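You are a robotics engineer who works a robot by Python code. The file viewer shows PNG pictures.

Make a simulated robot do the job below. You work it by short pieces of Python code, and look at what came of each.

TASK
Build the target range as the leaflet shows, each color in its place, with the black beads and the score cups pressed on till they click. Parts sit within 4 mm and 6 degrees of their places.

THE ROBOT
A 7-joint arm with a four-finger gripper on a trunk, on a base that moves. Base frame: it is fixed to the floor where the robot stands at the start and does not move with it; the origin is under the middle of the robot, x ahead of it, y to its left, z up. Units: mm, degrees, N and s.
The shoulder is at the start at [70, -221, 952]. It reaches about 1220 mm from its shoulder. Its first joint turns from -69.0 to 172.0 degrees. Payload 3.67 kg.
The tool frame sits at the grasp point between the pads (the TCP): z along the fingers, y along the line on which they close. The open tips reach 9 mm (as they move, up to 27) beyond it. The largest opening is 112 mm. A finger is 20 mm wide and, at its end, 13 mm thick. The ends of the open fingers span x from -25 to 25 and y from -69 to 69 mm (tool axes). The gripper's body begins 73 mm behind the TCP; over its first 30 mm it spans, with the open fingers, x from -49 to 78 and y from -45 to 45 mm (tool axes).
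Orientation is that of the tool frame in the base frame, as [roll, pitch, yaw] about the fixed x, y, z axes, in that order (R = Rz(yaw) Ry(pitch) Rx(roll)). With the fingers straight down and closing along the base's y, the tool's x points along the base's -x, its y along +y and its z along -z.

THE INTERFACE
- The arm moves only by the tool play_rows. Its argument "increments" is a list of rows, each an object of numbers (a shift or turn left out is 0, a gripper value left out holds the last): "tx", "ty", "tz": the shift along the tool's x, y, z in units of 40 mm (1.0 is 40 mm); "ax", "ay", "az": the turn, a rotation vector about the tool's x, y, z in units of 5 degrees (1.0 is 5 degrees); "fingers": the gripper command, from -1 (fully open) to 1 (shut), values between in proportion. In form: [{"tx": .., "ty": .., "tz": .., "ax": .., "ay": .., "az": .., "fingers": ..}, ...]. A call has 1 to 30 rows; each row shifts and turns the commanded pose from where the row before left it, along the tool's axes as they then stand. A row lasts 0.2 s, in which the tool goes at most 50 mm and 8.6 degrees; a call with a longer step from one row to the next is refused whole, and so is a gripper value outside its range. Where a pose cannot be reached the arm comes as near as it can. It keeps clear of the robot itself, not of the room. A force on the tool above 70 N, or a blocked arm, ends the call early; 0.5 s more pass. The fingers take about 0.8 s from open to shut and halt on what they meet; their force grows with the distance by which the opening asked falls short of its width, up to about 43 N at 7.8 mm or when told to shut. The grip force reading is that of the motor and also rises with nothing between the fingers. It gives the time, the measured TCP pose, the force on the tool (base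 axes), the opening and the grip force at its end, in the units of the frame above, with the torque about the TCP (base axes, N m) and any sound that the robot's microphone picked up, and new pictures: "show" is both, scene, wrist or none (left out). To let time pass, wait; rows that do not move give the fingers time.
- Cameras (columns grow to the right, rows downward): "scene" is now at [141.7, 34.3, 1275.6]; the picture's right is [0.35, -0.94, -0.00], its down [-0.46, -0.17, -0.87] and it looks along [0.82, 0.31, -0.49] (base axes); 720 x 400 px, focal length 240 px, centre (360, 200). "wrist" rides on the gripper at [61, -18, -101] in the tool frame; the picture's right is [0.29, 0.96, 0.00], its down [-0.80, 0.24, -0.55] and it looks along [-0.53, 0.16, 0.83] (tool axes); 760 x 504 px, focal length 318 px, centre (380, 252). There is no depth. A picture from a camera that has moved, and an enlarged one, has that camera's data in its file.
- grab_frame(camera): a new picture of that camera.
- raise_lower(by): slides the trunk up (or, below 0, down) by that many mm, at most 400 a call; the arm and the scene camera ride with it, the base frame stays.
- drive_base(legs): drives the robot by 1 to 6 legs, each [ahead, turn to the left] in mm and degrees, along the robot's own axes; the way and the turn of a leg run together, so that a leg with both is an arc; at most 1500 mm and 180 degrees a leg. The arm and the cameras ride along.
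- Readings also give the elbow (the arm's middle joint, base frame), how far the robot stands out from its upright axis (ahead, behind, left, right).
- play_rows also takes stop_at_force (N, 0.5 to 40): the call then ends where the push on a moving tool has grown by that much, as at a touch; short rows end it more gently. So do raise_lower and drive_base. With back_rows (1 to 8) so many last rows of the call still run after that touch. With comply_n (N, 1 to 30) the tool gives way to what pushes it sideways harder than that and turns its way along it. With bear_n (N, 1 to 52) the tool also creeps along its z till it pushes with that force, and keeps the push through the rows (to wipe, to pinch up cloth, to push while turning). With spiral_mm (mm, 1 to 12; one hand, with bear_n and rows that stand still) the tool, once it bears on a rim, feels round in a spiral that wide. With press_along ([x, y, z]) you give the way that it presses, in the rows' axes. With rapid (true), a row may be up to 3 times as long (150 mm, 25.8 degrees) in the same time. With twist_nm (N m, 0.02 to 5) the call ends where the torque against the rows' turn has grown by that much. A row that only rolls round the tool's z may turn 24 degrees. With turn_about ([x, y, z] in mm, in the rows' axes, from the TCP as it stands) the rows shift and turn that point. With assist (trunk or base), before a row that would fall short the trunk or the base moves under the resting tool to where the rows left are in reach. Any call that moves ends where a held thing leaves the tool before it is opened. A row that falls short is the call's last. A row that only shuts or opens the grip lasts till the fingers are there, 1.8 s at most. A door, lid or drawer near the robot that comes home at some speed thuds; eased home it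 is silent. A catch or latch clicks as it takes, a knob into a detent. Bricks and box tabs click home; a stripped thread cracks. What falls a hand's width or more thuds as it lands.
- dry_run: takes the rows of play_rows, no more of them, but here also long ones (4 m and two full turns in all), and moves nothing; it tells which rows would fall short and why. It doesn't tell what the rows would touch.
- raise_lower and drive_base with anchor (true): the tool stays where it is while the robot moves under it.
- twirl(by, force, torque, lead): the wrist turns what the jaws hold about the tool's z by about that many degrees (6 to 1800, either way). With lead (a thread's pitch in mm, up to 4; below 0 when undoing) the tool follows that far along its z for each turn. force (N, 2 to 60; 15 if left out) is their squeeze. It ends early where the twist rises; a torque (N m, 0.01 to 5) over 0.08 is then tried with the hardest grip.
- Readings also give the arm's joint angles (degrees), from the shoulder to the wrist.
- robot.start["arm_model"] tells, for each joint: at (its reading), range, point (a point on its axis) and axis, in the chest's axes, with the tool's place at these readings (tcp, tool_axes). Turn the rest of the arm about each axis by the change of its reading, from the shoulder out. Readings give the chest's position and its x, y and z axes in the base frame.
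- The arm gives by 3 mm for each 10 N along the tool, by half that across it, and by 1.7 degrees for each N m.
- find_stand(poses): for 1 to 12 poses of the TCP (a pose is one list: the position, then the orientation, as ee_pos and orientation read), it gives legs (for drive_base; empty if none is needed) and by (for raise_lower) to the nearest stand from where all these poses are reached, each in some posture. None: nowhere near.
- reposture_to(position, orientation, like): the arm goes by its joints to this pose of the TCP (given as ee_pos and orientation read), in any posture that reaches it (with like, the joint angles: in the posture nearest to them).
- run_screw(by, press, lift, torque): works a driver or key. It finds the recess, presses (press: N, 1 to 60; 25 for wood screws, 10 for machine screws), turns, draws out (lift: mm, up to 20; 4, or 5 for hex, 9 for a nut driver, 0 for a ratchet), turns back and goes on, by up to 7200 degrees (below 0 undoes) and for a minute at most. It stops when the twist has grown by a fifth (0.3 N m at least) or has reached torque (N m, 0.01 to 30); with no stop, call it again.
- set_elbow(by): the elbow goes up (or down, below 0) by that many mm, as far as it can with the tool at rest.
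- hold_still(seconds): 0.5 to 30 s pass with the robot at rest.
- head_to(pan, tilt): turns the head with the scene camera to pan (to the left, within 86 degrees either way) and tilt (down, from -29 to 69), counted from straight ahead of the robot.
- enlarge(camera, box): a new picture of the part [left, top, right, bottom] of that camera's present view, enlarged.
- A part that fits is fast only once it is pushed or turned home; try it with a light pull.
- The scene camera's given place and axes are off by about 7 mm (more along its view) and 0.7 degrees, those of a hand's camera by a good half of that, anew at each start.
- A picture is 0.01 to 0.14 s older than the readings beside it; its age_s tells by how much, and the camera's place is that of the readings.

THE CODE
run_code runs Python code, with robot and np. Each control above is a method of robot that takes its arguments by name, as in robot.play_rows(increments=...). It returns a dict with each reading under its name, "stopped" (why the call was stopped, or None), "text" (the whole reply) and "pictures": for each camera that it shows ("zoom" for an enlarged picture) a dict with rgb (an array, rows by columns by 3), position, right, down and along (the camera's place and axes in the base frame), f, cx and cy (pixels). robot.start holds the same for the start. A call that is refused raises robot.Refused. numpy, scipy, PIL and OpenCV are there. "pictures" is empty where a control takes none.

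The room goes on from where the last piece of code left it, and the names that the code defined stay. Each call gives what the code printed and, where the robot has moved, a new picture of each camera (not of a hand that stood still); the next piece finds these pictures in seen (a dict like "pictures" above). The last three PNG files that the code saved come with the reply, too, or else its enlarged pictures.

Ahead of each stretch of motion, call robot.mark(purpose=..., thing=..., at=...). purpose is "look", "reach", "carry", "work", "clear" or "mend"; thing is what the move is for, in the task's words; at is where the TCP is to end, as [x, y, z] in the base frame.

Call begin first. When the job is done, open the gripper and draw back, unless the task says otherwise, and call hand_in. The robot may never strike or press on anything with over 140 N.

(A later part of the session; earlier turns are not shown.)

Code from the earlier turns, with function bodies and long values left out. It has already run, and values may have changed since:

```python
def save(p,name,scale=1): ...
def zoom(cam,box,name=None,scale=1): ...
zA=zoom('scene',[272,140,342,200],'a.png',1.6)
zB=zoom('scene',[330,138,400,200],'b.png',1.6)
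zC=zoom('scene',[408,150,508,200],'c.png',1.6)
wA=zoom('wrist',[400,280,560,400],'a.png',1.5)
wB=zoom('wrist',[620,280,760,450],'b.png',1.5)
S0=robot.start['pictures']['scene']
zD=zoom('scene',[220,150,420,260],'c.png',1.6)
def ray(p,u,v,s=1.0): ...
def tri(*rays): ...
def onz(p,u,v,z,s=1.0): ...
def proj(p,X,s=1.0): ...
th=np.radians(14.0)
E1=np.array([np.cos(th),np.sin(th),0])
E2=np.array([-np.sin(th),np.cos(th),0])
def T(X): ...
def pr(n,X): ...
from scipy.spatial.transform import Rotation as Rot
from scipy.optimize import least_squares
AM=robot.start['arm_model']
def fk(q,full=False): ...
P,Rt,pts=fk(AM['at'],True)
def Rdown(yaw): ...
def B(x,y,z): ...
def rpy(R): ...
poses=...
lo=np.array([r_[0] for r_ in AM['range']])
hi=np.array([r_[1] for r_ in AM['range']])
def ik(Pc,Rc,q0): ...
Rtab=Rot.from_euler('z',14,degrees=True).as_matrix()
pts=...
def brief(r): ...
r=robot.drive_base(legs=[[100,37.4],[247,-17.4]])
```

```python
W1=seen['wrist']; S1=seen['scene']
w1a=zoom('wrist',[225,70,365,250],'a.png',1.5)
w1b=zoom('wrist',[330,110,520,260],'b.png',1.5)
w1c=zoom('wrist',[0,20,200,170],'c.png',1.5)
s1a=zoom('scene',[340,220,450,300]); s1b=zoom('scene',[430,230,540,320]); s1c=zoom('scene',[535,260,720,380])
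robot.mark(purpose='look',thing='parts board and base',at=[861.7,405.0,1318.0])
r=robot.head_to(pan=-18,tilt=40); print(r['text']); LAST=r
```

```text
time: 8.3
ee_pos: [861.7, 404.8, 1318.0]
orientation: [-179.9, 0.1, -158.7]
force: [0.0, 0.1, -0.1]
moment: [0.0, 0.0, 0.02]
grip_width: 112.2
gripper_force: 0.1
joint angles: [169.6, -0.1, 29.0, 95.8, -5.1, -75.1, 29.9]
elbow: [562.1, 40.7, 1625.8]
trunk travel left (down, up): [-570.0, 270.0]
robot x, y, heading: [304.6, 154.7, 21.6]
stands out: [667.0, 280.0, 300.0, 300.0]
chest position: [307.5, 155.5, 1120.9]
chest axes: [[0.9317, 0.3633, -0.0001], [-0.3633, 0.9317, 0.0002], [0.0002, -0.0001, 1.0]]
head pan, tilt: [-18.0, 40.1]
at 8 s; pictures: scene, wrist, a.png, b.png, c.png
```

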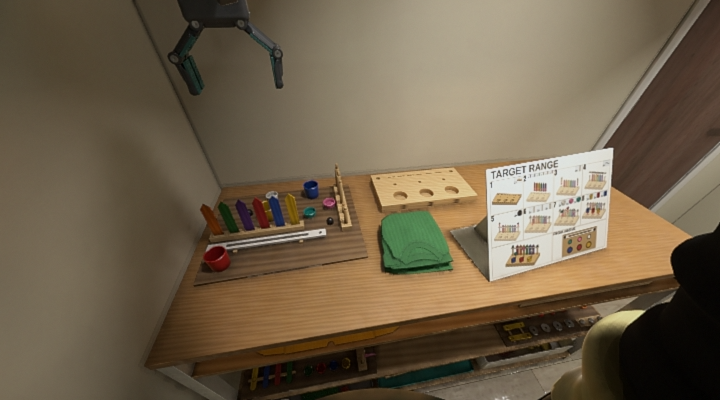

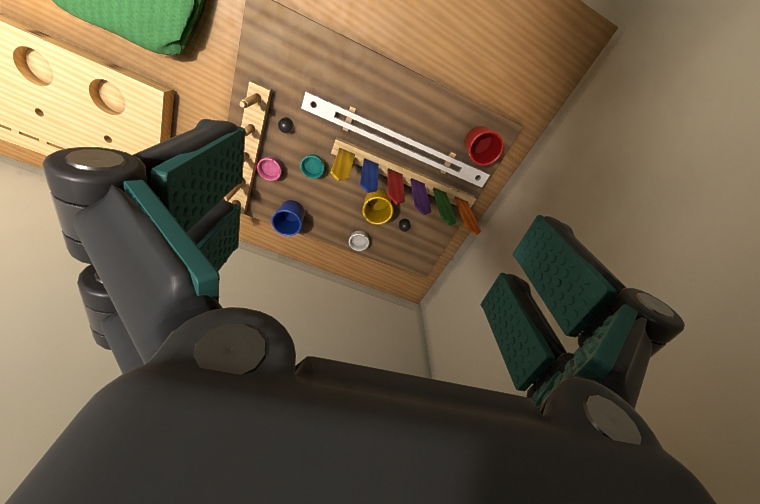

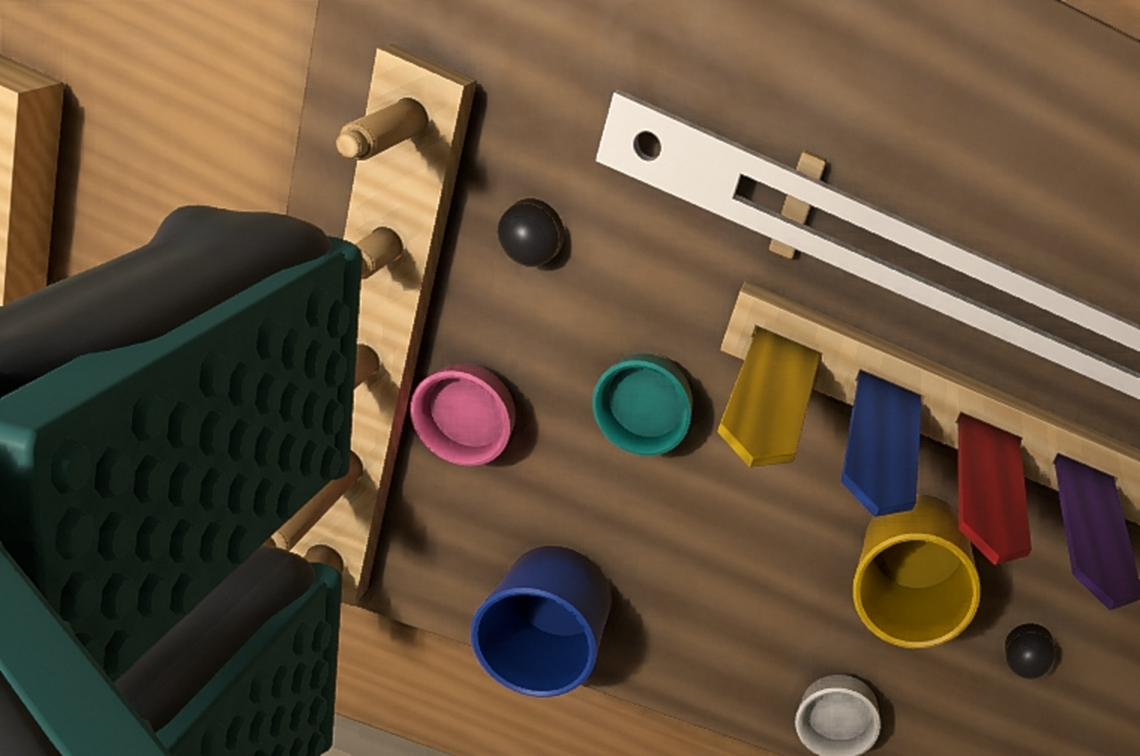

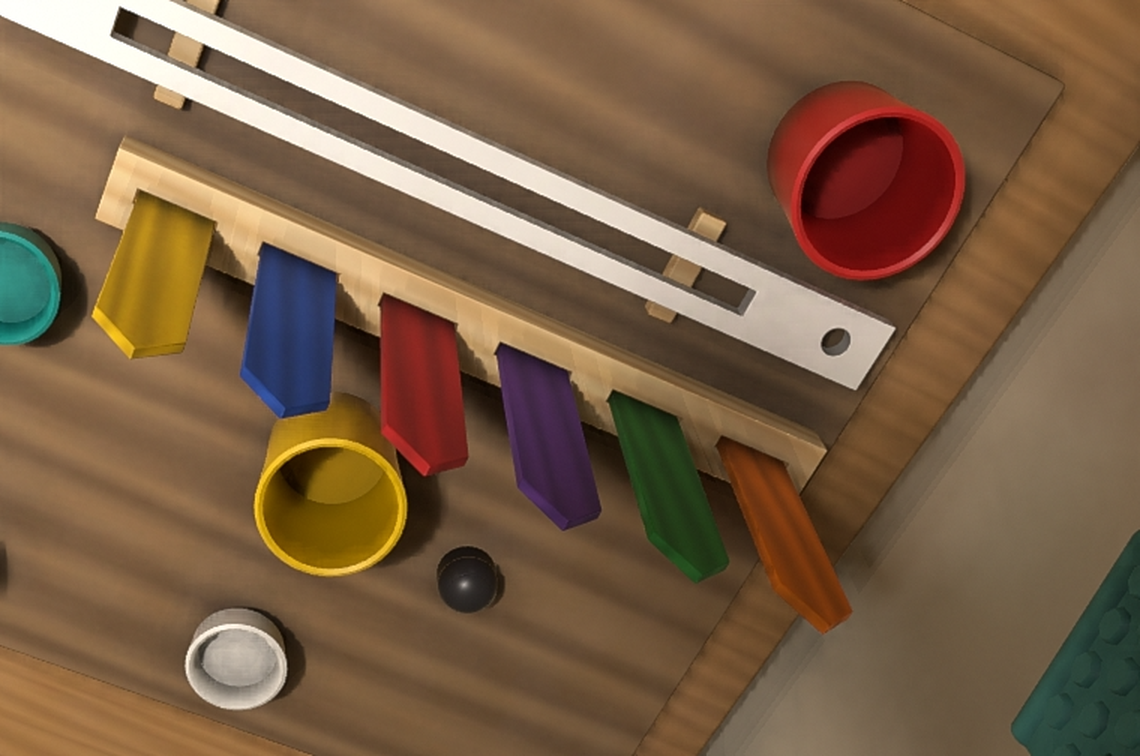

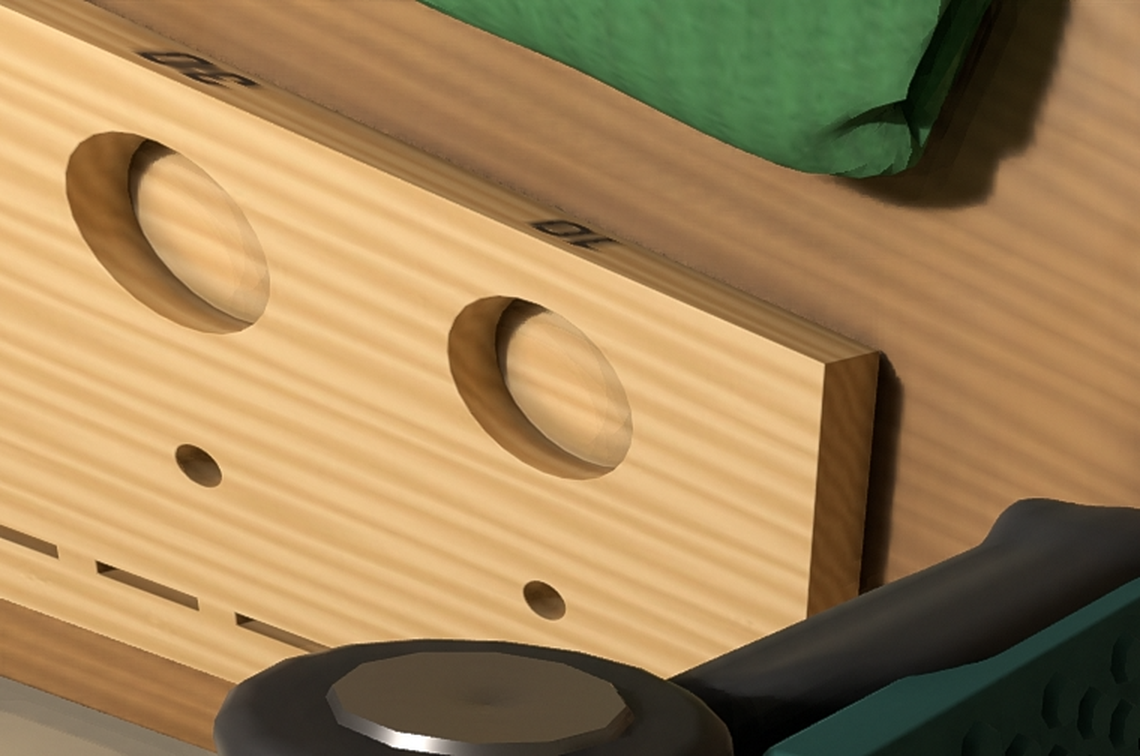

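```python
S2=seen['scene']
s2a=zoom('scene',[190,185,310,290],'a.png',1.6)
s2b=zoom('scene',[262,160,382,265],'b.png',1.6)
s2c=zoom('scene',[364,160,484,220],'c.png',1.6)
```

```text
at 8 s; pictures: a.png, b.png, c.png
```

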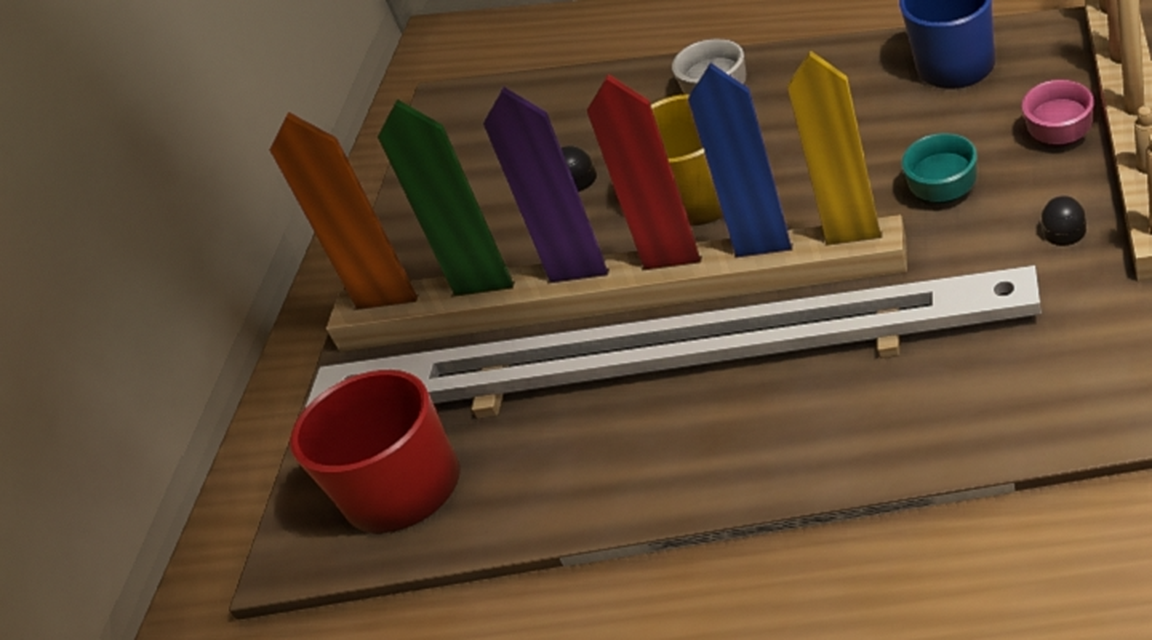

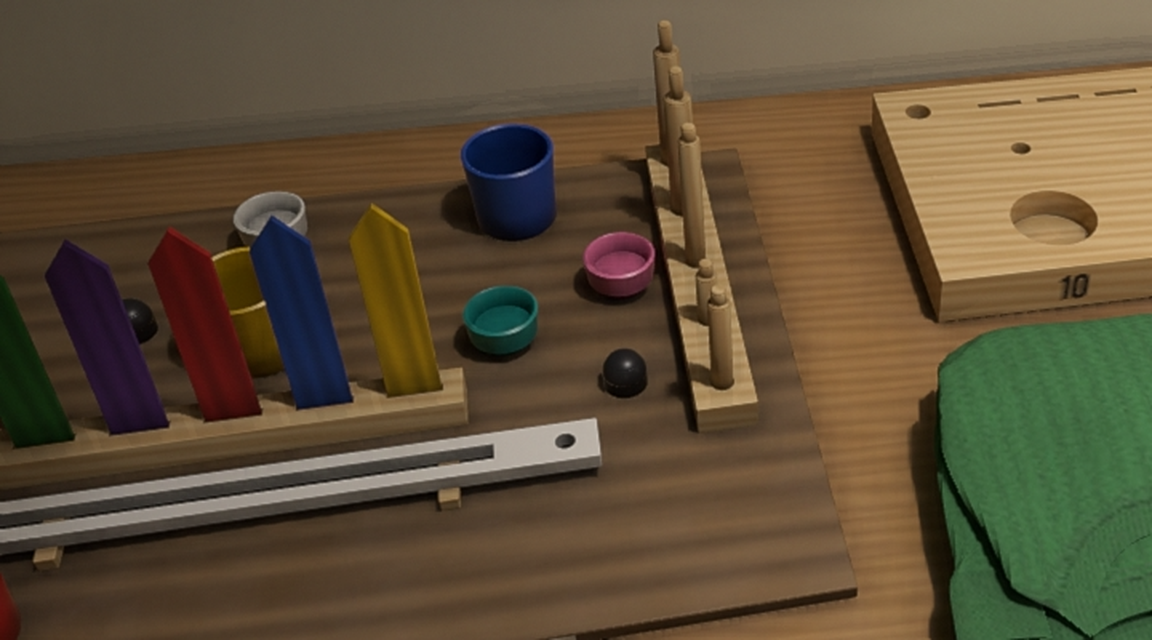

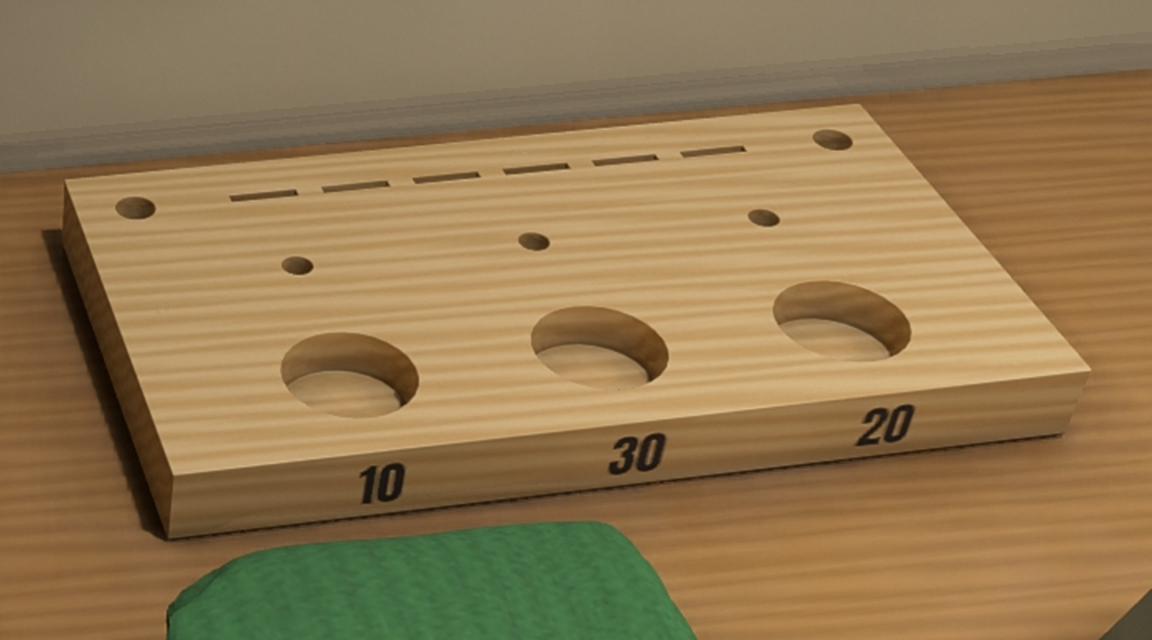

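```python
OBS=[]  # (pic, scale, cam, view, name, u, v, sigma)
def add(p,s,cam,view,d,sig=1.5):
    meta={k:v for k,v in p.items() if k!='rgb'}
    for n,(u,v) in d.items(): OBS.append((meta,s,cam,view,n,u,v,sig))
add(zD,1.6,'s','S0',{'boardFR':(1005,306),'boardFL':(275,267),'tableFL':(59,424)})
add(zB,1.6,'s','S0',{'railhR':(537,469),'railFR':(581,487),'railBR':(585,457),'prackFR':(804,471),'prackFL':(720,469),'teal':(493,347),'pink':(664,324),'bluecup':(548,195),'boardBR':(864,284),'srackBR':(429,394)})
add(zA,1.6,'s','S0',{'t_orange':(359,66),'t_green':(479,69),'t_purple':(600,74),'t_red':(722,79),'t_blue':(845,83),'t_yellow':(968,87),'redcup':(352,401)},2)
add(zC,1.6,'s','S0',{'BL':(59,155),'BR':(971,198),'FL':(93,340),'postL':(125,179),'postR':(925,218),'st1':(280,231),'st2':(546,245),'st3':(818,259),'c1':(306,302),'c2':(588,317),'c3':(877,333),'s1':(263,186),'s2':(365,191),'s3':(467,196),'s4':(571,201),'s5':(675,206),'s6':(780,211)})
add(wA,1.5,'w','W0',{'boardFR':(187,124),'railhR':(601,446),'railFR':(546,415),'railBR':(535,473),'prackFR':(254,457),'prackFL':(362,460),'teal':(628,665)})
add(wB,1.5,'w','W0',{'boardFL':(834,121),'t_orange':(804,705)})
add(w1a,1.5,'w','W1',{'railhR':(647,146),'railFR':(615,92),'railBR':(597,160),'prackFR':(377,48),'prackFL':(466,88),'teal':(642,407),'pink':(461,417),'bluecup':(534,642),'yellowcup':(916,591),'white':(837,721),'t_yellow':(752,463),'t_blue':(878,512),'t_red':(997,560),'t_purple':(1112,606),'srackBR':(722,349),'p1top':(349,144)})
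add(w1b,1.5,'w','W1',{'railhL':(836,341),'railFL':(895,327),'railBL':(857,389),'redcup':(882,193),'boardFL':(1064,85),'t_green':(698,579),'t_orange':(825,630),'t_purple':(564,527),'t_red':(427,473),'white':(236,663),'yellowcup':(331,507)})
add(w1c,1.5,'w','W1',{'FL':(826,364),'FLb':(880,351),'st1':(544,600),'st2':(198,466),'c1':(540,387),'c2':(168,232),'s3':(148,586)})
add(s2a,1.6,'s','S2',{'t_orange':(290,114),'t_green':(399,100),'t_purple':(505,88),'t_red':(610,76),'t_blue':(712,64),'t_yellow':(812,52),'redcup':(359,420),'boardFL':(230,610),'railhR':(1004,289),'railBL':(319,367),'white':(709,61),'srackBR':(902,216)})
add(s2b,1.6,'s','S2',{'railhR':(565,441),'railFR':(601,454),'railBR':(597,419),'prackFR':(757,402),'prackFL':(696,409),'teal':(501,311),'pink':(619,257),'bluecup':(508,153),'boardFR':(857,589),'boardBR':(737,149),'p1top':(717,291),'p2top':(705,264),'p3top':(688,129),'p4top':(676,71),'p5top':(665,25)})
add(s2c,1.6,'s','S2',{'BL':(65,180),'BR':(860,103),'FL':(174,476),'FLb':(168,539),'FR':(1090,369),'postL':(135,208),'postR':(832,140),'st1':(297,265),'st2':(534,241),'st3':(764,217),'c1':(350,375),'c2':(600,348),'c3':(842,321),'s1':(264,196),'s2':(355,187),'s3':(447,178),'s4':(536,169),'s5':(625,160),'s6':(713,151)})
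CAL={'s':np.zeros(6),'w':np.zeros(6)}
def corr(p,c,dv=None):
    # c: camera-frame shift (mm) and rotation vector (deg); dv: world shift and rot of this view
    Rm=np.column_stack([p['right'],p['down'],p['along']]).astype(float)
    U,_,Vt=np.linalg.svd(Rm); Rm=U@Vt
    pos=np.array(p['position'],float)+Rm@c[:3]
    R2=Rm@Rot.from_rotvec(np.radians(c[3:6])).as_matrix()
    if dv is not None:
        pos=pos+dv[:3]; R2=Rot.from_rotvec(np.radians(dv[3:])).as_matrix()@R2
    q=dict(p); q.update(position=pos,right=R2[:,0],down=R2[:,1],along=R2[:,2]); return q
PT={}; DV={}
def bundle(verbose=True,extra=None,vs=(0.5,0.07)):
    global PT,DV
    names=sorted({o[4] for o in OBS if len({x[3] for x in OBS if x[4]==o[4]})>1})
    views=sorted({o[3] for o in OBS})
    ob=[o for o in OBS if o[4] in names]
    X0=[PT[n] if n in PT else tri(*[ray(o[0],o[5],o[6],o[1]) for o in ob if o[4]==n])[0] for n in names]
    x0=np.concatenate([CAL['s'],CAL['w'],np.zeros(6*len(views)),np.ravel(X0)])
    groups={}
    for i,o in enumerate(ob): groups.setdefault(id(o[0]),[]).append(i)
    ni=np.array([names.index(o[4]) for o in ob]); uv=np.array([[o[5],o[6]] for o in ob],float); sg=np.array([o[7] for o in ob])
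    def res(x,raw=False):
        c={'s':x[:6],'w':x[6:12]}; dv=x[12:12+6*len(views)].reshape(-1,6); X=x[12+6*len(views):].reshape(-1,3)
        e=np.zeros((len(ob),2))
        for g in groups.values():
            o=ob[g[0]]; q=corr(o[0],c[o[2]],dv[views.index(o[3])])
            D=X[ni[g]]-q['position']; w=D@q['along']
            e[g,0]=(q['cx']+q['f']*(D@q['right'])/w)*o[1]-uv[g,0]; e[g,1]=(q['cy']+q['f']*(D@q['down'])/w)*o[1]-uv[g,1]
        if raw: return e
        out=[(e/sg[:,None]).ravel(),c['s']/[5,5,7,.5,.5,.5],c['w']/[2.5,2.5,4,.3,.3,.3],(dv/np.array([vs[0]]*3+[vs[1]]*3)).ravel()]
        if extra: out.append(extra({n:X[i] for i,n in enumerate(names)},c))
        return np.concatenate(out)
    s=least_squares(res,x0,loss='soft_l1',f_scale=2,x_scale='jac')
    x=s.x; CAL['s']=x[:6]; CAL['w']=x[6:12]
    DV={v:x[12+6*i:18+6*i] for i,v in enumerate(views)}
    PT={n:x[12+6*len(views):].reshape(-1,3)[i] for i,n in enumerate(names)}
    e=res(x,True); cov=np.linalg.inv(s.jac.T@s.jac); sd=np.sqrt(np.diag(cov))
    with np.printoptions(precision=2):
        print('rms',np.sqrt((e**2).mean()),'\ncal s',CAL['s'],sd[:6],'\ncal w',CAL['w'],sd[6:12])
        if verbose:
            for v in views: print(v,DV[v])
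    for o,ee in zip(ob,e):
        if np.linalg.norm(ee)>3*o[7]: print('outlier',o[3],o[4],ee)
    if verbose:
        for i,n in enumerate(names): print(f'{n:10s}',T(PT[n]),sd[12+6*len(views)+3*i:][:3])
bundle()
```

```text
rms 7.051608940654345 
cal s [-2.22  3.31  4.34 -0.    0.06 -0.29] [2.49 3.04 2.72 0.17 0.2  0.14] 
cal w [-0.24  0.56 -2.61 -0.06  0.01 -0.24] [1.83 2.08 3.19 0.16 0.18 0.13]
S0 [-0.06  0.04  0.07  0.01  0.01 -0.  ]
S2 [ 0.03 -0.03 -0.11 -0.02 -0.    0.01]
W0 [ 0.    0.08 -0.08 -0.01 -0.02 -0.02]
W1 [ 0.03 -0.08  0.12  0.    0.01  0.03]
outlier S0 s3 [  2.2 -21.1]
outlier W1 s3 [104.4   0.1]
outlier S2 s3 [9.4 0.5]
BL         [1263.6 -125.1  872.5] [4.7 3.  3.7]
BR         [1261.2 -486.2  872.2] [5.2 3.5 3.9]
FL         [1073.2 -123.   871.9] [3.  2.6 3.3]
FLb        [1073.4 -123.1  840.6] [3.1 2.7 3.5]
bluecup    [1201.1  113.6  901.8] [3.3 2.8 3.5]
boardBR    [1251.8  -30.7  847.8] [5.3 3.1 4. ]
boardFL    [885.5 431.4 847.6] [2.6 2.5 3.5]
boardFR    [894.8 -36.5 845.3] [2.9 2.4 3.4]
c1         [1116.4 -203.3  872.7] [3.2 2.8 3.3]
c2         [1115.8 -303.3  872.4] [3.3 2.9 3.4]
c3         [1115.3 -403.8  872.2] [4.1 3.1 3.6]
p1top      [1022.1   10.1  931.7] [2.7 2.4 3.5]
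pink       [1126.8   55.6  873.3] [3.1 2.7 3.4]
postL      [1238.6 -149.6  872.4] [4.5 3.  3.7]
postR      [1235.6 -460.   872.3] [4.9 3.4 3.8]
prackFL    [1005.2   26.   865.3] [2.7 2.5 3.2]
prackFR    [1004.8   -6.2  866.2] [2.7 2.5 3.2]
railBL     [1001.9  420.7  866.7] [2.8 2.7 3.8]
railBR     [1008.8   77.9  865.1] [2.7 2.5 3.2]
railFR     [984.1  76.7 864.2] [2.7 2.4 3.2]
railhR     [995.9  94.6 865.1] [2.7 2.4 3.2]
redcup     [934.9 373.1 901.4] [2.6 2.4 3.4]
s1         [1237.1 -204.5  872.7] [4.6 3.  3.7]
s2         [1237.5 -244.7  872.3] [4.6 3.  3.7]
s3         [1210.5 -276.9  890.7] [3.6 3.1 3.7]
s4         [1237.1 -325.   872.1] [4.7 3.1 3.7]
s5         [1237.  -365.2  872.1] [4.8 3.2 3.8]
s6         [1237.  -405.5  872. ] [4.9 3.3 3.8]
srackBR    [1057.1  145.8  866.4] [2.8 2.6 3.3]
st1        [1187.4 -203.8  872.7] [3.4 2.9 3.4]
st2        [1187.3 -304.3  871.9] [3.5 3.  3.5]
st3        [1187.1 -405.2  871.8] [4.5 3.2 3.7]
t_blue     [1048.1  216.2  987.7] [2.6 2.4 3.3]
t_green    [1045.7  353.7  988.2] [2.6 2.5 3.4]
t_orange   [1044.9  399.8  987.9] [2.6 2.6 3.4]
t_purple   [1046.9  307.9  987.7] [2.6 2.5 3.4]
t_red      [1048.   262.2  987.3] [2.6 2.4 3.3]
t_yellow   [1049.4  170.4  987.6] [2.6 2.4 3.3]
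teal       [1091.6  123.8  872.5] [2.9 2.6 3.3]
white      [1200.   256.2  875. ] [3.6 2.9 4.2]
at 8 s; pictures: none, as the robot has not moved
```

```python
OBS[:]=[(o if not(o[3]=='W1' and o[4]=='s3') else o[:4]+('s2',)+o[5:]) for o in OBS]
def level(X,c):
    out=[]
    for grp,s in ((['BL','BR','FL','FR','postL','postR','st1','st2','st3','c1','c2','c3','s1','s2','s3','s4','s5','s6'],0.15),(['boardFL','boardFR','boardBR'],0.5),(['t_orange','t_green','t_purple','t_red','t_blue','t_yellow'],0.4),(['railhL','railhR','railFL','railFR','railBL','railBR'],0.3),(['redcup','bluecup','yellowcup'],0.4),(['teal','pink','white'],0.4),(['prackFL','prackFR','srackBR'],0.4)):
        z=np.array([X[n][2] for n in grp if n in X]); out+=list((z-z.mean())/s)
    return np.array(out)
PT.pop('s3',None); bundle(False,level); print(T(PT['t_red']),T(PT['s1']))
from scipy.spatial.transform import Slerp
def pose(r=None):
    r=r or LAST
    return np.array(r['ee_pos'],float),Rot.from_euler('xyz',r['orientation'],degrees=True).as_matrix()
def fcmd(w): return float(np.clip(1-2*w/112.0,-1,1))
def plan(wps,start=None,v=45,acc=16,blend=40,w=None,wspan=(0,1),vend=None):
    """wps: list of (P,R). returns rows along a corner-rounded path with a smooth speed profile (v, acc in mm per row)."""
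    P0,R0=start or pose()
    Ps=[P0]+[np.array(a[0],float) for a in wps]; Rs=[R0]+[a[1] for a in wps]
    n=len(Ps); pts=[Ps[0]]; us=[0.0]
    bl=blend if hasattr(blend,'__len__') else [blend]*(n-2)
    for i in range(1,n-1):
        l0=np.linalg.norm(Ps[i]-Ps[i-1]); l1=np.linalg.norm(Ps[i+1]-Ps[i])
        a=min(bl[i-1]/max(l0,1e-6),0.5 if i>1 else 0.95); b=min(bl[i-1]/max(l1,1e-6),0.5 if i<n-2 else 0.95)
        A=Ps[i]+(Ps[i-1]-Ps[i])*a; C=Ps[i]+(Ps[i+1]-Ps[i])*b
        for t in np.linspace(0,1,40)[1:]: pts.append(pts[-1]*0+ (pts_start:=None) if False else None) if False else None
        Pprev,uprev=pts[-1],us[-1]
        for t in np.linspace(0,1,40)[1:]: pts.append(Pprev+(A-Pprev)*t); us.append(uprev+(i-a-uprev)*t)
        for t in np.linspace(0,1,30)[1:]:
            pts.append((1-t)**2*A+2*t*(1-t)*Ps[i]+t*t*C); us.append((1-t)**2*(i-a)+2*t*(1-t)*i+t*t*(i+b))
    Pprev,uprev=pts[-1],us[-1]
    for t in np.linspace(0,1,40)[1:]: pts.append(Pprev+(Ps[-1]-Pprev)*t); us.append(uprev+(n-1-uprev)*t)
    pts=np.array(pts); us=np.clip(np.array(us),0,n-1)
    sl=Slerp(np.arange(n),Rot.from_matrix(np.array(Rs))); RR=sl(us)
    ang=np.degrees((RR[:-1].inv()*RR[1:]).magnitude())
    ds=np.maximum(np.linalg.norm(np.diff(pts,axis=0),axis=1),ang*5.6)+1e-9
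    s=np.concatenate([[0],np.cumsum(ds)]); L=s[-1]
    N=1
    while True:
        prof=np.array([min(v,acc*(k+0.7),acc*(N-k-0.3)) for k in range(N)])
        if prof.sum()>=L: break
        N+=1
    sk=np.cumsum(prof)*L/prof.sum()
    rows=[]; Pc,Rc=P0,R0
    for k,x in enumerate(sk):
        Pn=np.array([np.interp(x,s,pts[:,j]) for j in range(3)]); Rn=sl([np.interp(x,s,us)]).as_matrix()[0]
        t=Rc.T@(Pn-Pc)/40; a=np.degrees(Rot.from_matrix(Rc.T@Rn).as_rotvec())/5
        row=dict(tx=float(t[0]),ty=float(t[1]),tz=float(t[2]),ax=float(a[0]),ay=float(a[1]),az=float(a[2]))
        if w is not None:
            fr=np.clip((x/L-wspan[0])/max(wspan[1]-wspan[0],1e-6),0,1)
            if fr>0: row['fingers']=fcmd(w[0]+(w[1]-w[0])*fr)
        rows.append(row); Pc,Rc=Pn,Rn
    return rows
def play(rows,quiet=False,**kw):
    global LAST
    while rows:
        r=robot.play_rows(increments=rows[:30],**kw); rows=rows[30:]; LAST=r
        if r['stopped']: break
    if not quiet:
        P,R=pose(); print('t',r['time'],'T',T(P),'rpy',r['orientation'],'F(tab)',T(r['force']),'w',r['grip_width'],'gf',r['gripper_force'],'stop',r['stopped'])
        for k in r:
            if k not in ('stopped','time','ee_pos','orientation','force','grip_width','gripper_force','text','pictures','moment','joint angles','elbow','trunk travel left (down, up)','robot x, y, heading','stands out','chest position','chest axes','head pan, tilt'): print('  ',k,':',r[k])
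    return r
def mark(purpose,thing,P): robot.mark(purpose=purpose,thing=thing,at=[round(float(x),1) for x in P])
d=PT['t_orange']-PT['t_yellow']; yawR=np.degrees(np.arctan2(-d[1],-d[0])); print('rack yaw',yawR)
Rr=Rdown(yawR)
tg=PT['t_red']+Rr[:,0]*3.5; tg[2]=1035
rows=plan([(tg,Rr)],w=(112,36),wspan=(0.1,0.9)); print(len(rows))
print(robot.dry_run(increments=rows)['text'])
mark('reach','red slat',[tg[0],tg[1],950])
r=play(rows); print(T(tg),rpy(Rr)); print(r['text'])
```

```text
rms 17.8084753997207 
cal s [-3.71  0.31  4.45 -0.24  0.2  -0.38] [2.38 2.7  2.64 0.13 0.17 0.1 ] 
cal w [-0.07  0.49 -1.86 -0.03 -0.07 -0.24] [1.8  2.04 3.06 0.15 0.12 0.12]
outlier S0 s2 [8.8 3.2]
outlier W1 s2 [257.4  83.6]
outlier S2 s2 [10.1  4.2]
[1048.3  261.8  986.3] [1236.4 -205.4  871.8]
rack yaw -74.91688060447136
13
every row is in reach
t 11.4 T [1046.2  257.  1035.2] rpy [-179.9, 0.0, -74.9] F(tab) [ 0.3  0.1 -0.1] w 35.9 gf 0.1 stop None
   joints allow a turn about the tool's z of : [120.0, -160.0]
[1048.4  258.3 1035. ] [-180.     0.   -74.9]
time: 11.4
ee_pos: [952.9, 502.5, 1035.2]
orientation: [-179.9, 0.0, -74.9]
force: [0.3, 0.2, -0.1]
moment: [-0.01, 0.01, 0.0]
grip_width: 35.9
gripper_force: 0.1
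joint angles: [134.7, 5.6, 44.8, 93.2, -39.3, -60.4, -29.5]
elbow: [822.3, 91.6, 1469.2]
joints allow a turn about the tool's z of: [120.0, -160.0]
trunk travel left (down, up): [-570.0, 270.0]
robot x, y, heading: [304.5, 154.7, 21.6]
stands out: [794.0, 280.0, 300.0, 330.0]
chest position: [306.9, 156.4, 1120.7]
chest axes: [[0.9317, 0.3633, -0.0002], [-0.3633, 0.9317, 0.0001], [0.0002, 0.0, 1.0]]
head pan, tilt: [-18.0, 40.1]
at 11 s; pictures: scene, wrist
```

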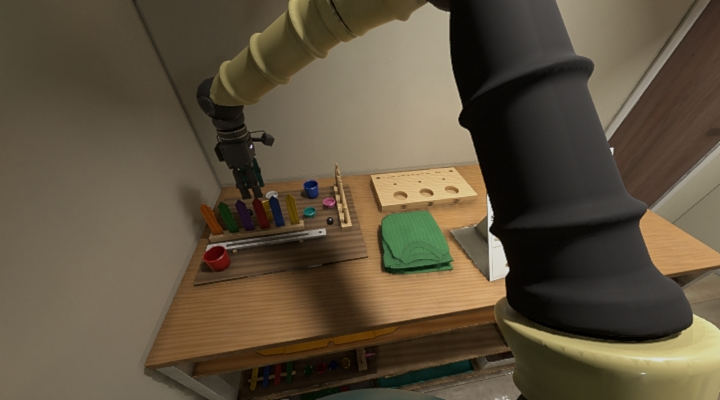

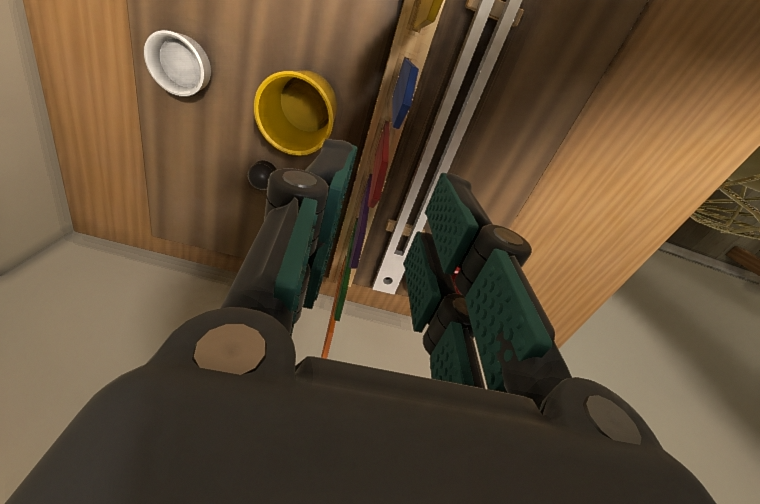

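```python
OBS[:]=[(o if not(o[3]=='W1' and o[4]=='s2') else o[:4]+('s4',)+o[5:]) for o in OBS]
W3=seen['wrist']; P3=pose()
w3a=zoom('wrist',[320,50,480,220],'a.png',1.5)
w3b=zoom('wrist',[290,190,450,370],'b.png',1.5)
w3c=zoom('wrist',[135,20,345,200],'c.png',1.5)
s3a=zoom('scene',[195,120,315,235])
```

```text
at 11 s; pictures: a.png, b.png, c.png
```

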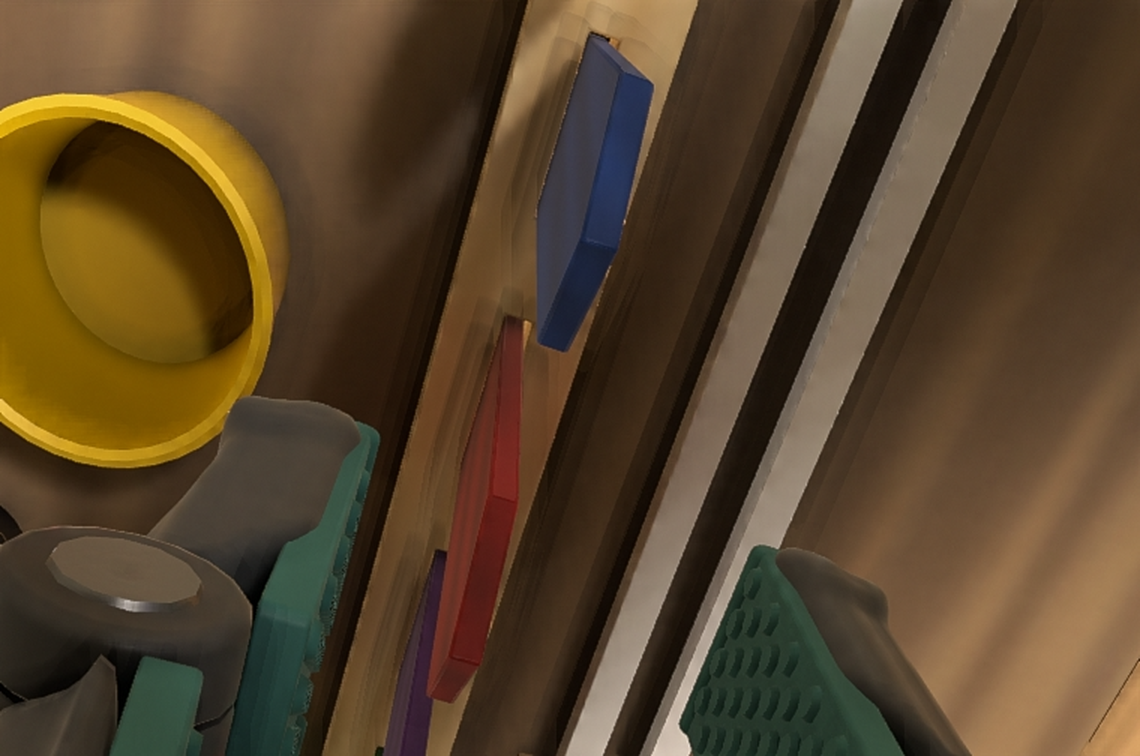

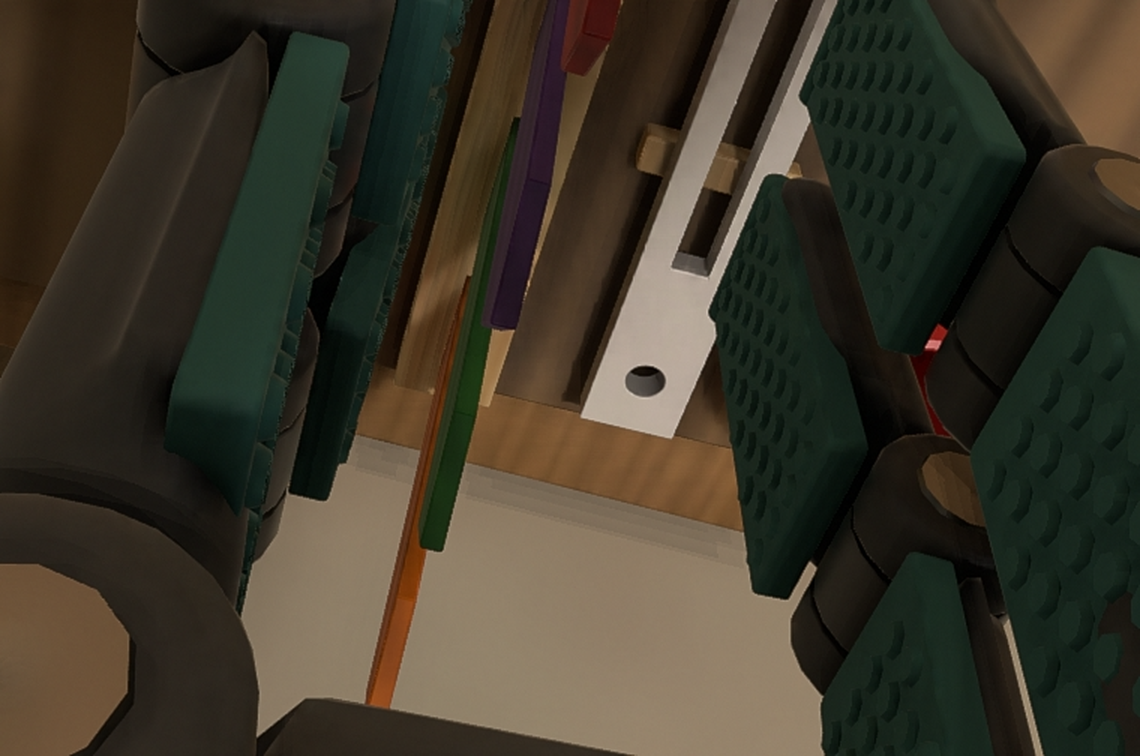

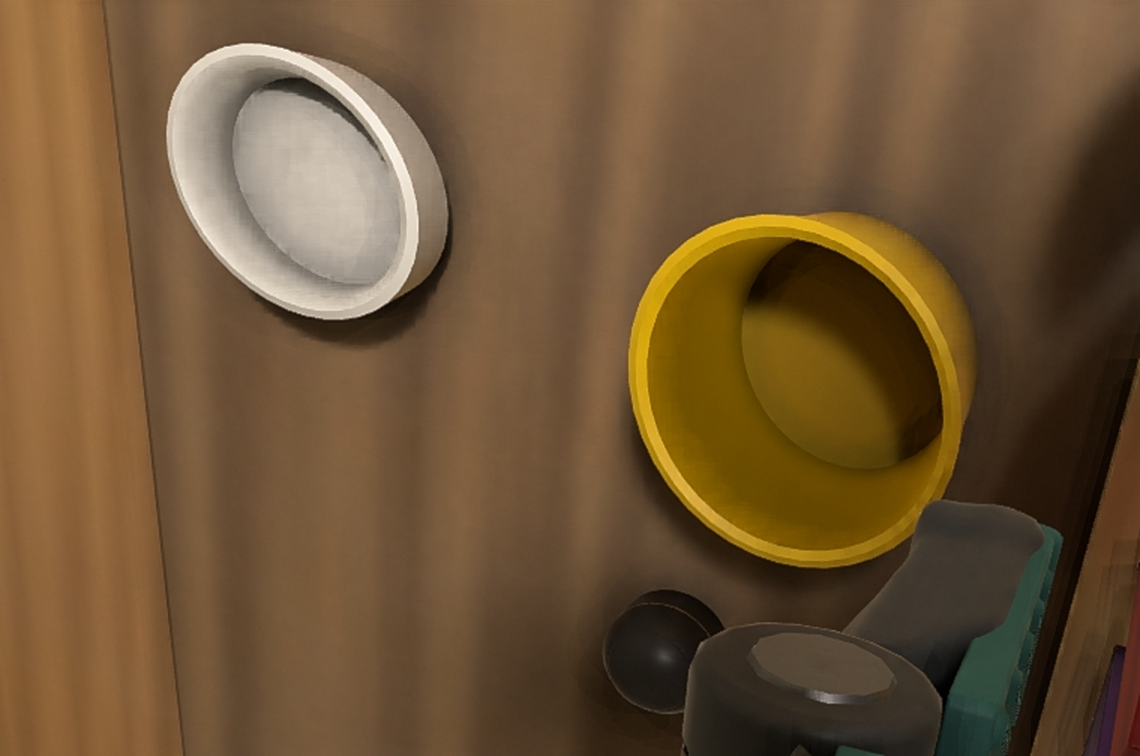

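```python
add(w3a,1.5,'w','W3',{'t_blue':(600,244),'t_red':(463,662)},2)
add(w3b,1.5,'w','W3',{'t_purple':(503,329),'t_green':(432,549),'railhL':(645,381),'railBL':(582,417),'railFL':(672,438)},2)
add(w3c,1.5,'w','W3',{'white':(292,182),'yellowcup':(795,391)},4)
PT.pop('s2',None)
bundle(True,level)
def C(p,cam='w',view=None): return corr(p,CAL[cam],DV.get(view))
q=C(w3a,'w','W3')
# slat thickness and shoulders
for n,u,v in [('blue tip a',586,242),('blue tip b',615,247),('red tip a',447,659),('red tip b',479,665)]: pr(n,onz(q,u,v,PT['t_red'][2],1.5))
for zz in (968,970,972):
    for n,u,v in [('blue sh a',625,73),('blue sh b',653,82),('blue sh2 a',540,345),('blue sh2 b',566,351),('red sh a',492,497),('red sh b',518,502),('red sh2 a',427,695),('red sh2 b',451,701)]: pr(n,onz(q,u,v,zz,1.5))
for n,u,v in [('slot a',590,31),('slot b',620,38),('blue foot a',589,36),('blue foot b',609,41),('slot far',536,215),('red foot a',504,316),('red foot b',523,320),('red slot b',532,321)]: pr(n,onz(q,u,v,PT['srackBR'][2],1.5))
```

```text
rms 0.799767794107539 
cal s [-1.55  0.37  4.28 -0.08  0.16 -0.34] [1.89 2.61 2.2  0.12 0.15 0.09] 
cal w [-0.94 -0.11 -3.56 -0.27 -0.18 -0.21] [0.79 1.56 2.54 0.09 0.1  0.11]
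S0 [-0.14 -0.03  0.11  0.01  0.02 -0.01]
S2 [ 0.13  0.   -0.15 -0.02 -0.02  0.01]
W0 [ 0.05  0.19 -0.18 -0.02 -0.   -0.02]
W1 [-0.05 -0.24  0.23 -0.01 -0.01  0.03]
W3 [ 0.01  0.08 -0.01 -0.    0.02 -0.01]
BL         [1264.8 -127.8  873.5] [2.1 1.5 2.8]
BR         [1262.7 -489.5  873.5] [2.6 2.1 2.8]
FL         [1074.3 -125.4  873.5] [1.4 1.1 2.8]
FLb        [1075.  -125.8  841.4] [1.6 1.2 3. ]
bluecup    [1204.1  111.2  901.6] [1.5 1.2 2.8]
boardBR    [1255.8  -33.6  847.2] [2.7 1.5 2.8]
boardFL    [888.  430.  847.1] [0.9 1.  2.8]
boardFR    [895.3 -38.9 847. ] [1.3 0.9 2.8]
c1         [1118.  -206.3  873.6] [1.6 1.3 2.8]
c2         [1117.1 -306.4  873.6] [1.8 1.5 2.8]
c3         [1116.6 -406.8  873.5] [2.1 1.7 2.8]
p1top      [1023.3    8.   933. ] [1.3 1.  3.1]
pink       [1129.2   53.1  873.5] [1.3 1.1 2.8]
postL      [1239.7 -152.2  873.5] [2.  1.5 2.8]
postR      [1237.1 -463.2  873.5] [2.5 2.  2.8]
prackFL    [1006.7   23.7  866.5] [1.1 0.9 2.7]
prackFR    [1006.6   -8.5  866.8] [1.2 0.9 2.7]
railBL     [1004.8  419.5  865.5] [0.9 1.  2.7]
railBR     [1010.8   75.7  865.6] [1.  0.9 2.7]
railFL     [979.6 418.5 865.5] [1.  1.  2.8]
railFR     [985.5  74.5 865.4] [1.  0.9 2.7]
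railhL     [992.7 402.2 865.5] [0.9 1.  2.7]
railhR     [997.9  92.4 865.6] [1.  0.8 2.7]
redcup     [937.1 371.4 901.6] [0.9 0.9 2.8]
s1         [1238.8 -207.4  873.5] [2.1 1.5 2.8]
s2         [1238.6 -247.4  873.5] [2.1 1.6 2.8]
s3         [1238.2 -287.6  873.5] [2.2 1.6 2.8]
s4         [1238.2 -327.7  873.5] [2.  1.7 2.8]
s5         [1238.  -368.   873.5] [2.3 1.8 2.8]
s6         [1237.9 -408.3  873.5] [2.4 1.8 2.8]
srackBR    [1059.4  143.5  866.7] [1.1 0.9 2.8]
st1        [1189.1 -207.   873.6] [1.7 1.4 2.8]
st2        [1188.3 -307.2  873.5] [1.9 1.6 2.8]
st3        [1187.7 -407.9  873.5] [2.2 1.8 2.8]
t_blue     [1049.9  214.3  988.4] [0.8 0.8 2.8]
t_green    [1047.6  351.7  988.4] [0.9 0.9 2.8]
t_orange   [1046.8  398.   988.4] [0.9 1.  2.8]
t_purple   [1048.4  306.   988.6] [0.8 0.8 2.8]
t_red      [1049.4  260.2  988.4] [0.8 0.8 2.8]
t_yellow   [1050.9  168.3  988.5] [1.  0.9 2.8]
teal       [1093.5  121.5  873.4] [1.2 1.  2.8]
white      [1204.5  254.5  873.4] [1.3 1.1 2.8]
yellowcup  [1112.   255.3  901.5] [1.  1.  2.8]
blue tip a             [968.2 462.5 988.4]  table: [1051.3  214.5  988.4]
blue tip b             [965.5 461.4 988.4]  table: [1048.5  214.1  988.4]
red tip a              [957.  507.  988.4]  table: [1051.2  260.4  988.4]
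red tip b              [953.5 505.7 988.4]  table: [1047.5  260.   988.4]
blue sh a              [971.  449.1 968. ]  table: [1050.8  200.8  968. ]
blue sh b              [968.1 448.2 968. ]  table: [1047.7  200.7  968. ]
blue sh2 a             [963.7 476.3 968. ]  table: [1050.3  229.   968. ]
blue sh2 b             [960.8 475.2 968. ]  table: [1047.3  228.7  968. ]
red sh a               [959.  494.1 968. ]  table: [1050.1  247.4  968. ]
red sh b               [956.  492.9 968. ]  table: [1046.9  247.   968. ]
red sh2 a              [952.2 520.9 968. ]  table: [1050.   275.1  968. ]
red sh2 b              [949.1 520.  968. ]  table: [1046.7  274.9  968. ]
blue sh a              [971.2 449.1 970. ]  table: [1051.   200.8  970. ]
blue sh b              [968.3 448.2 970. ]  table: [1048.   200.6  970. ]
blue sh2 a             [964.  475.9 970. ]  table: [1050.5  228.6  970. ]
blue sh2 b             [961.2 474.9 970. ]  table: [1047.5  228.3  970. ]
red sh a               [959.4 493.5 970. ]  table: [1050.3  246.8  970. ]
red sh b               [956.4 492.4 970. ]  table: [1047.1  246.4  970. ]
red sh2 a              [952.7 520.1 970. ]  table: [1050.2  274.1  970. ]
red sh2 b              [949.6 519.1 970. ]  table: [1047.  274.  970.]
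blue sh a              [971.4 449.  972. ]  table: [1051.2  200.7  972. ]
blue sh b              [968.5 448.2 972. ]  table: [1048.2  200.6  972. ]
blue sh2 a             [964.3 475.6 972. ]  table: [1050.7  228.2  972. ]
blue sh2 b             [961.5 474.6 972. ]  table: [1047.7  227.9  972. ]
red sh a               [959.7 493.  972. ]  table: [1050.5  246.1  972. ]
red sh b               [956.8 491.8 972. ]  table: [1047.3  245.8  972. ]
red sh2 a              [953.1 519.2 972. ]  table: [1050.4  273.2  972. ]
red sh2 b              [950.  518.3 972. ]  table: [1047.2  273.   972. ]
slot a                 [968.8 448.2 866.7]  table: [1048.4  200.5  866.7]
slot b                 [964.  446.4 866.7]  table: [1043.4  199.9  866.7]
blue foot a            [968.5 448.8 866.7]  table: [1048.3  201.2  866.7]
blue foot b            [965.3 447.7 866.7]  table: [1045.   200.8  866.7]
slot far               [961.3 475.7 866.7]  table: [1047.8  229.   866.7]
red foot a             [957.1 492.7 866.7]  table: [1047.9  246.5  866.7]
red foot b             [953.8 491.4 866.7]  table: [1044.4  246.1  866.7]
red slot b             [952.4 490.7 866.7]  table: [1042.8  245.8  866.7]
at 11 s; pictures: none, as the robot has not moved
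```

```python
def grip(w=0,n=1): return [dict(fingers=fcmd(w))]*n
tg=B(1045.8,256.7,945)
mark('reach','red slat',tg)
r=play(plan([(tg,Rr)],w=(36,24),v=35,acc=12)+grip(0))
w4=zoom('wrist',[300,60,500,300],'a.png',1.5)
s4=zoom('scene',[215,150,315,250],'b.png',1.6)
```

```text
t 13.5 T [1048.   257.7  943.4] rpy [179.9, -0.2, -74.9] F(tab) [-0.1 -0.4 -0.1] w 4.0 gf 40.4 stop None
   joints allow a turn about the tool's z of : [120.0, -160.0]
at 14 s; pictures: scene, wrist, a.png, b.png
```

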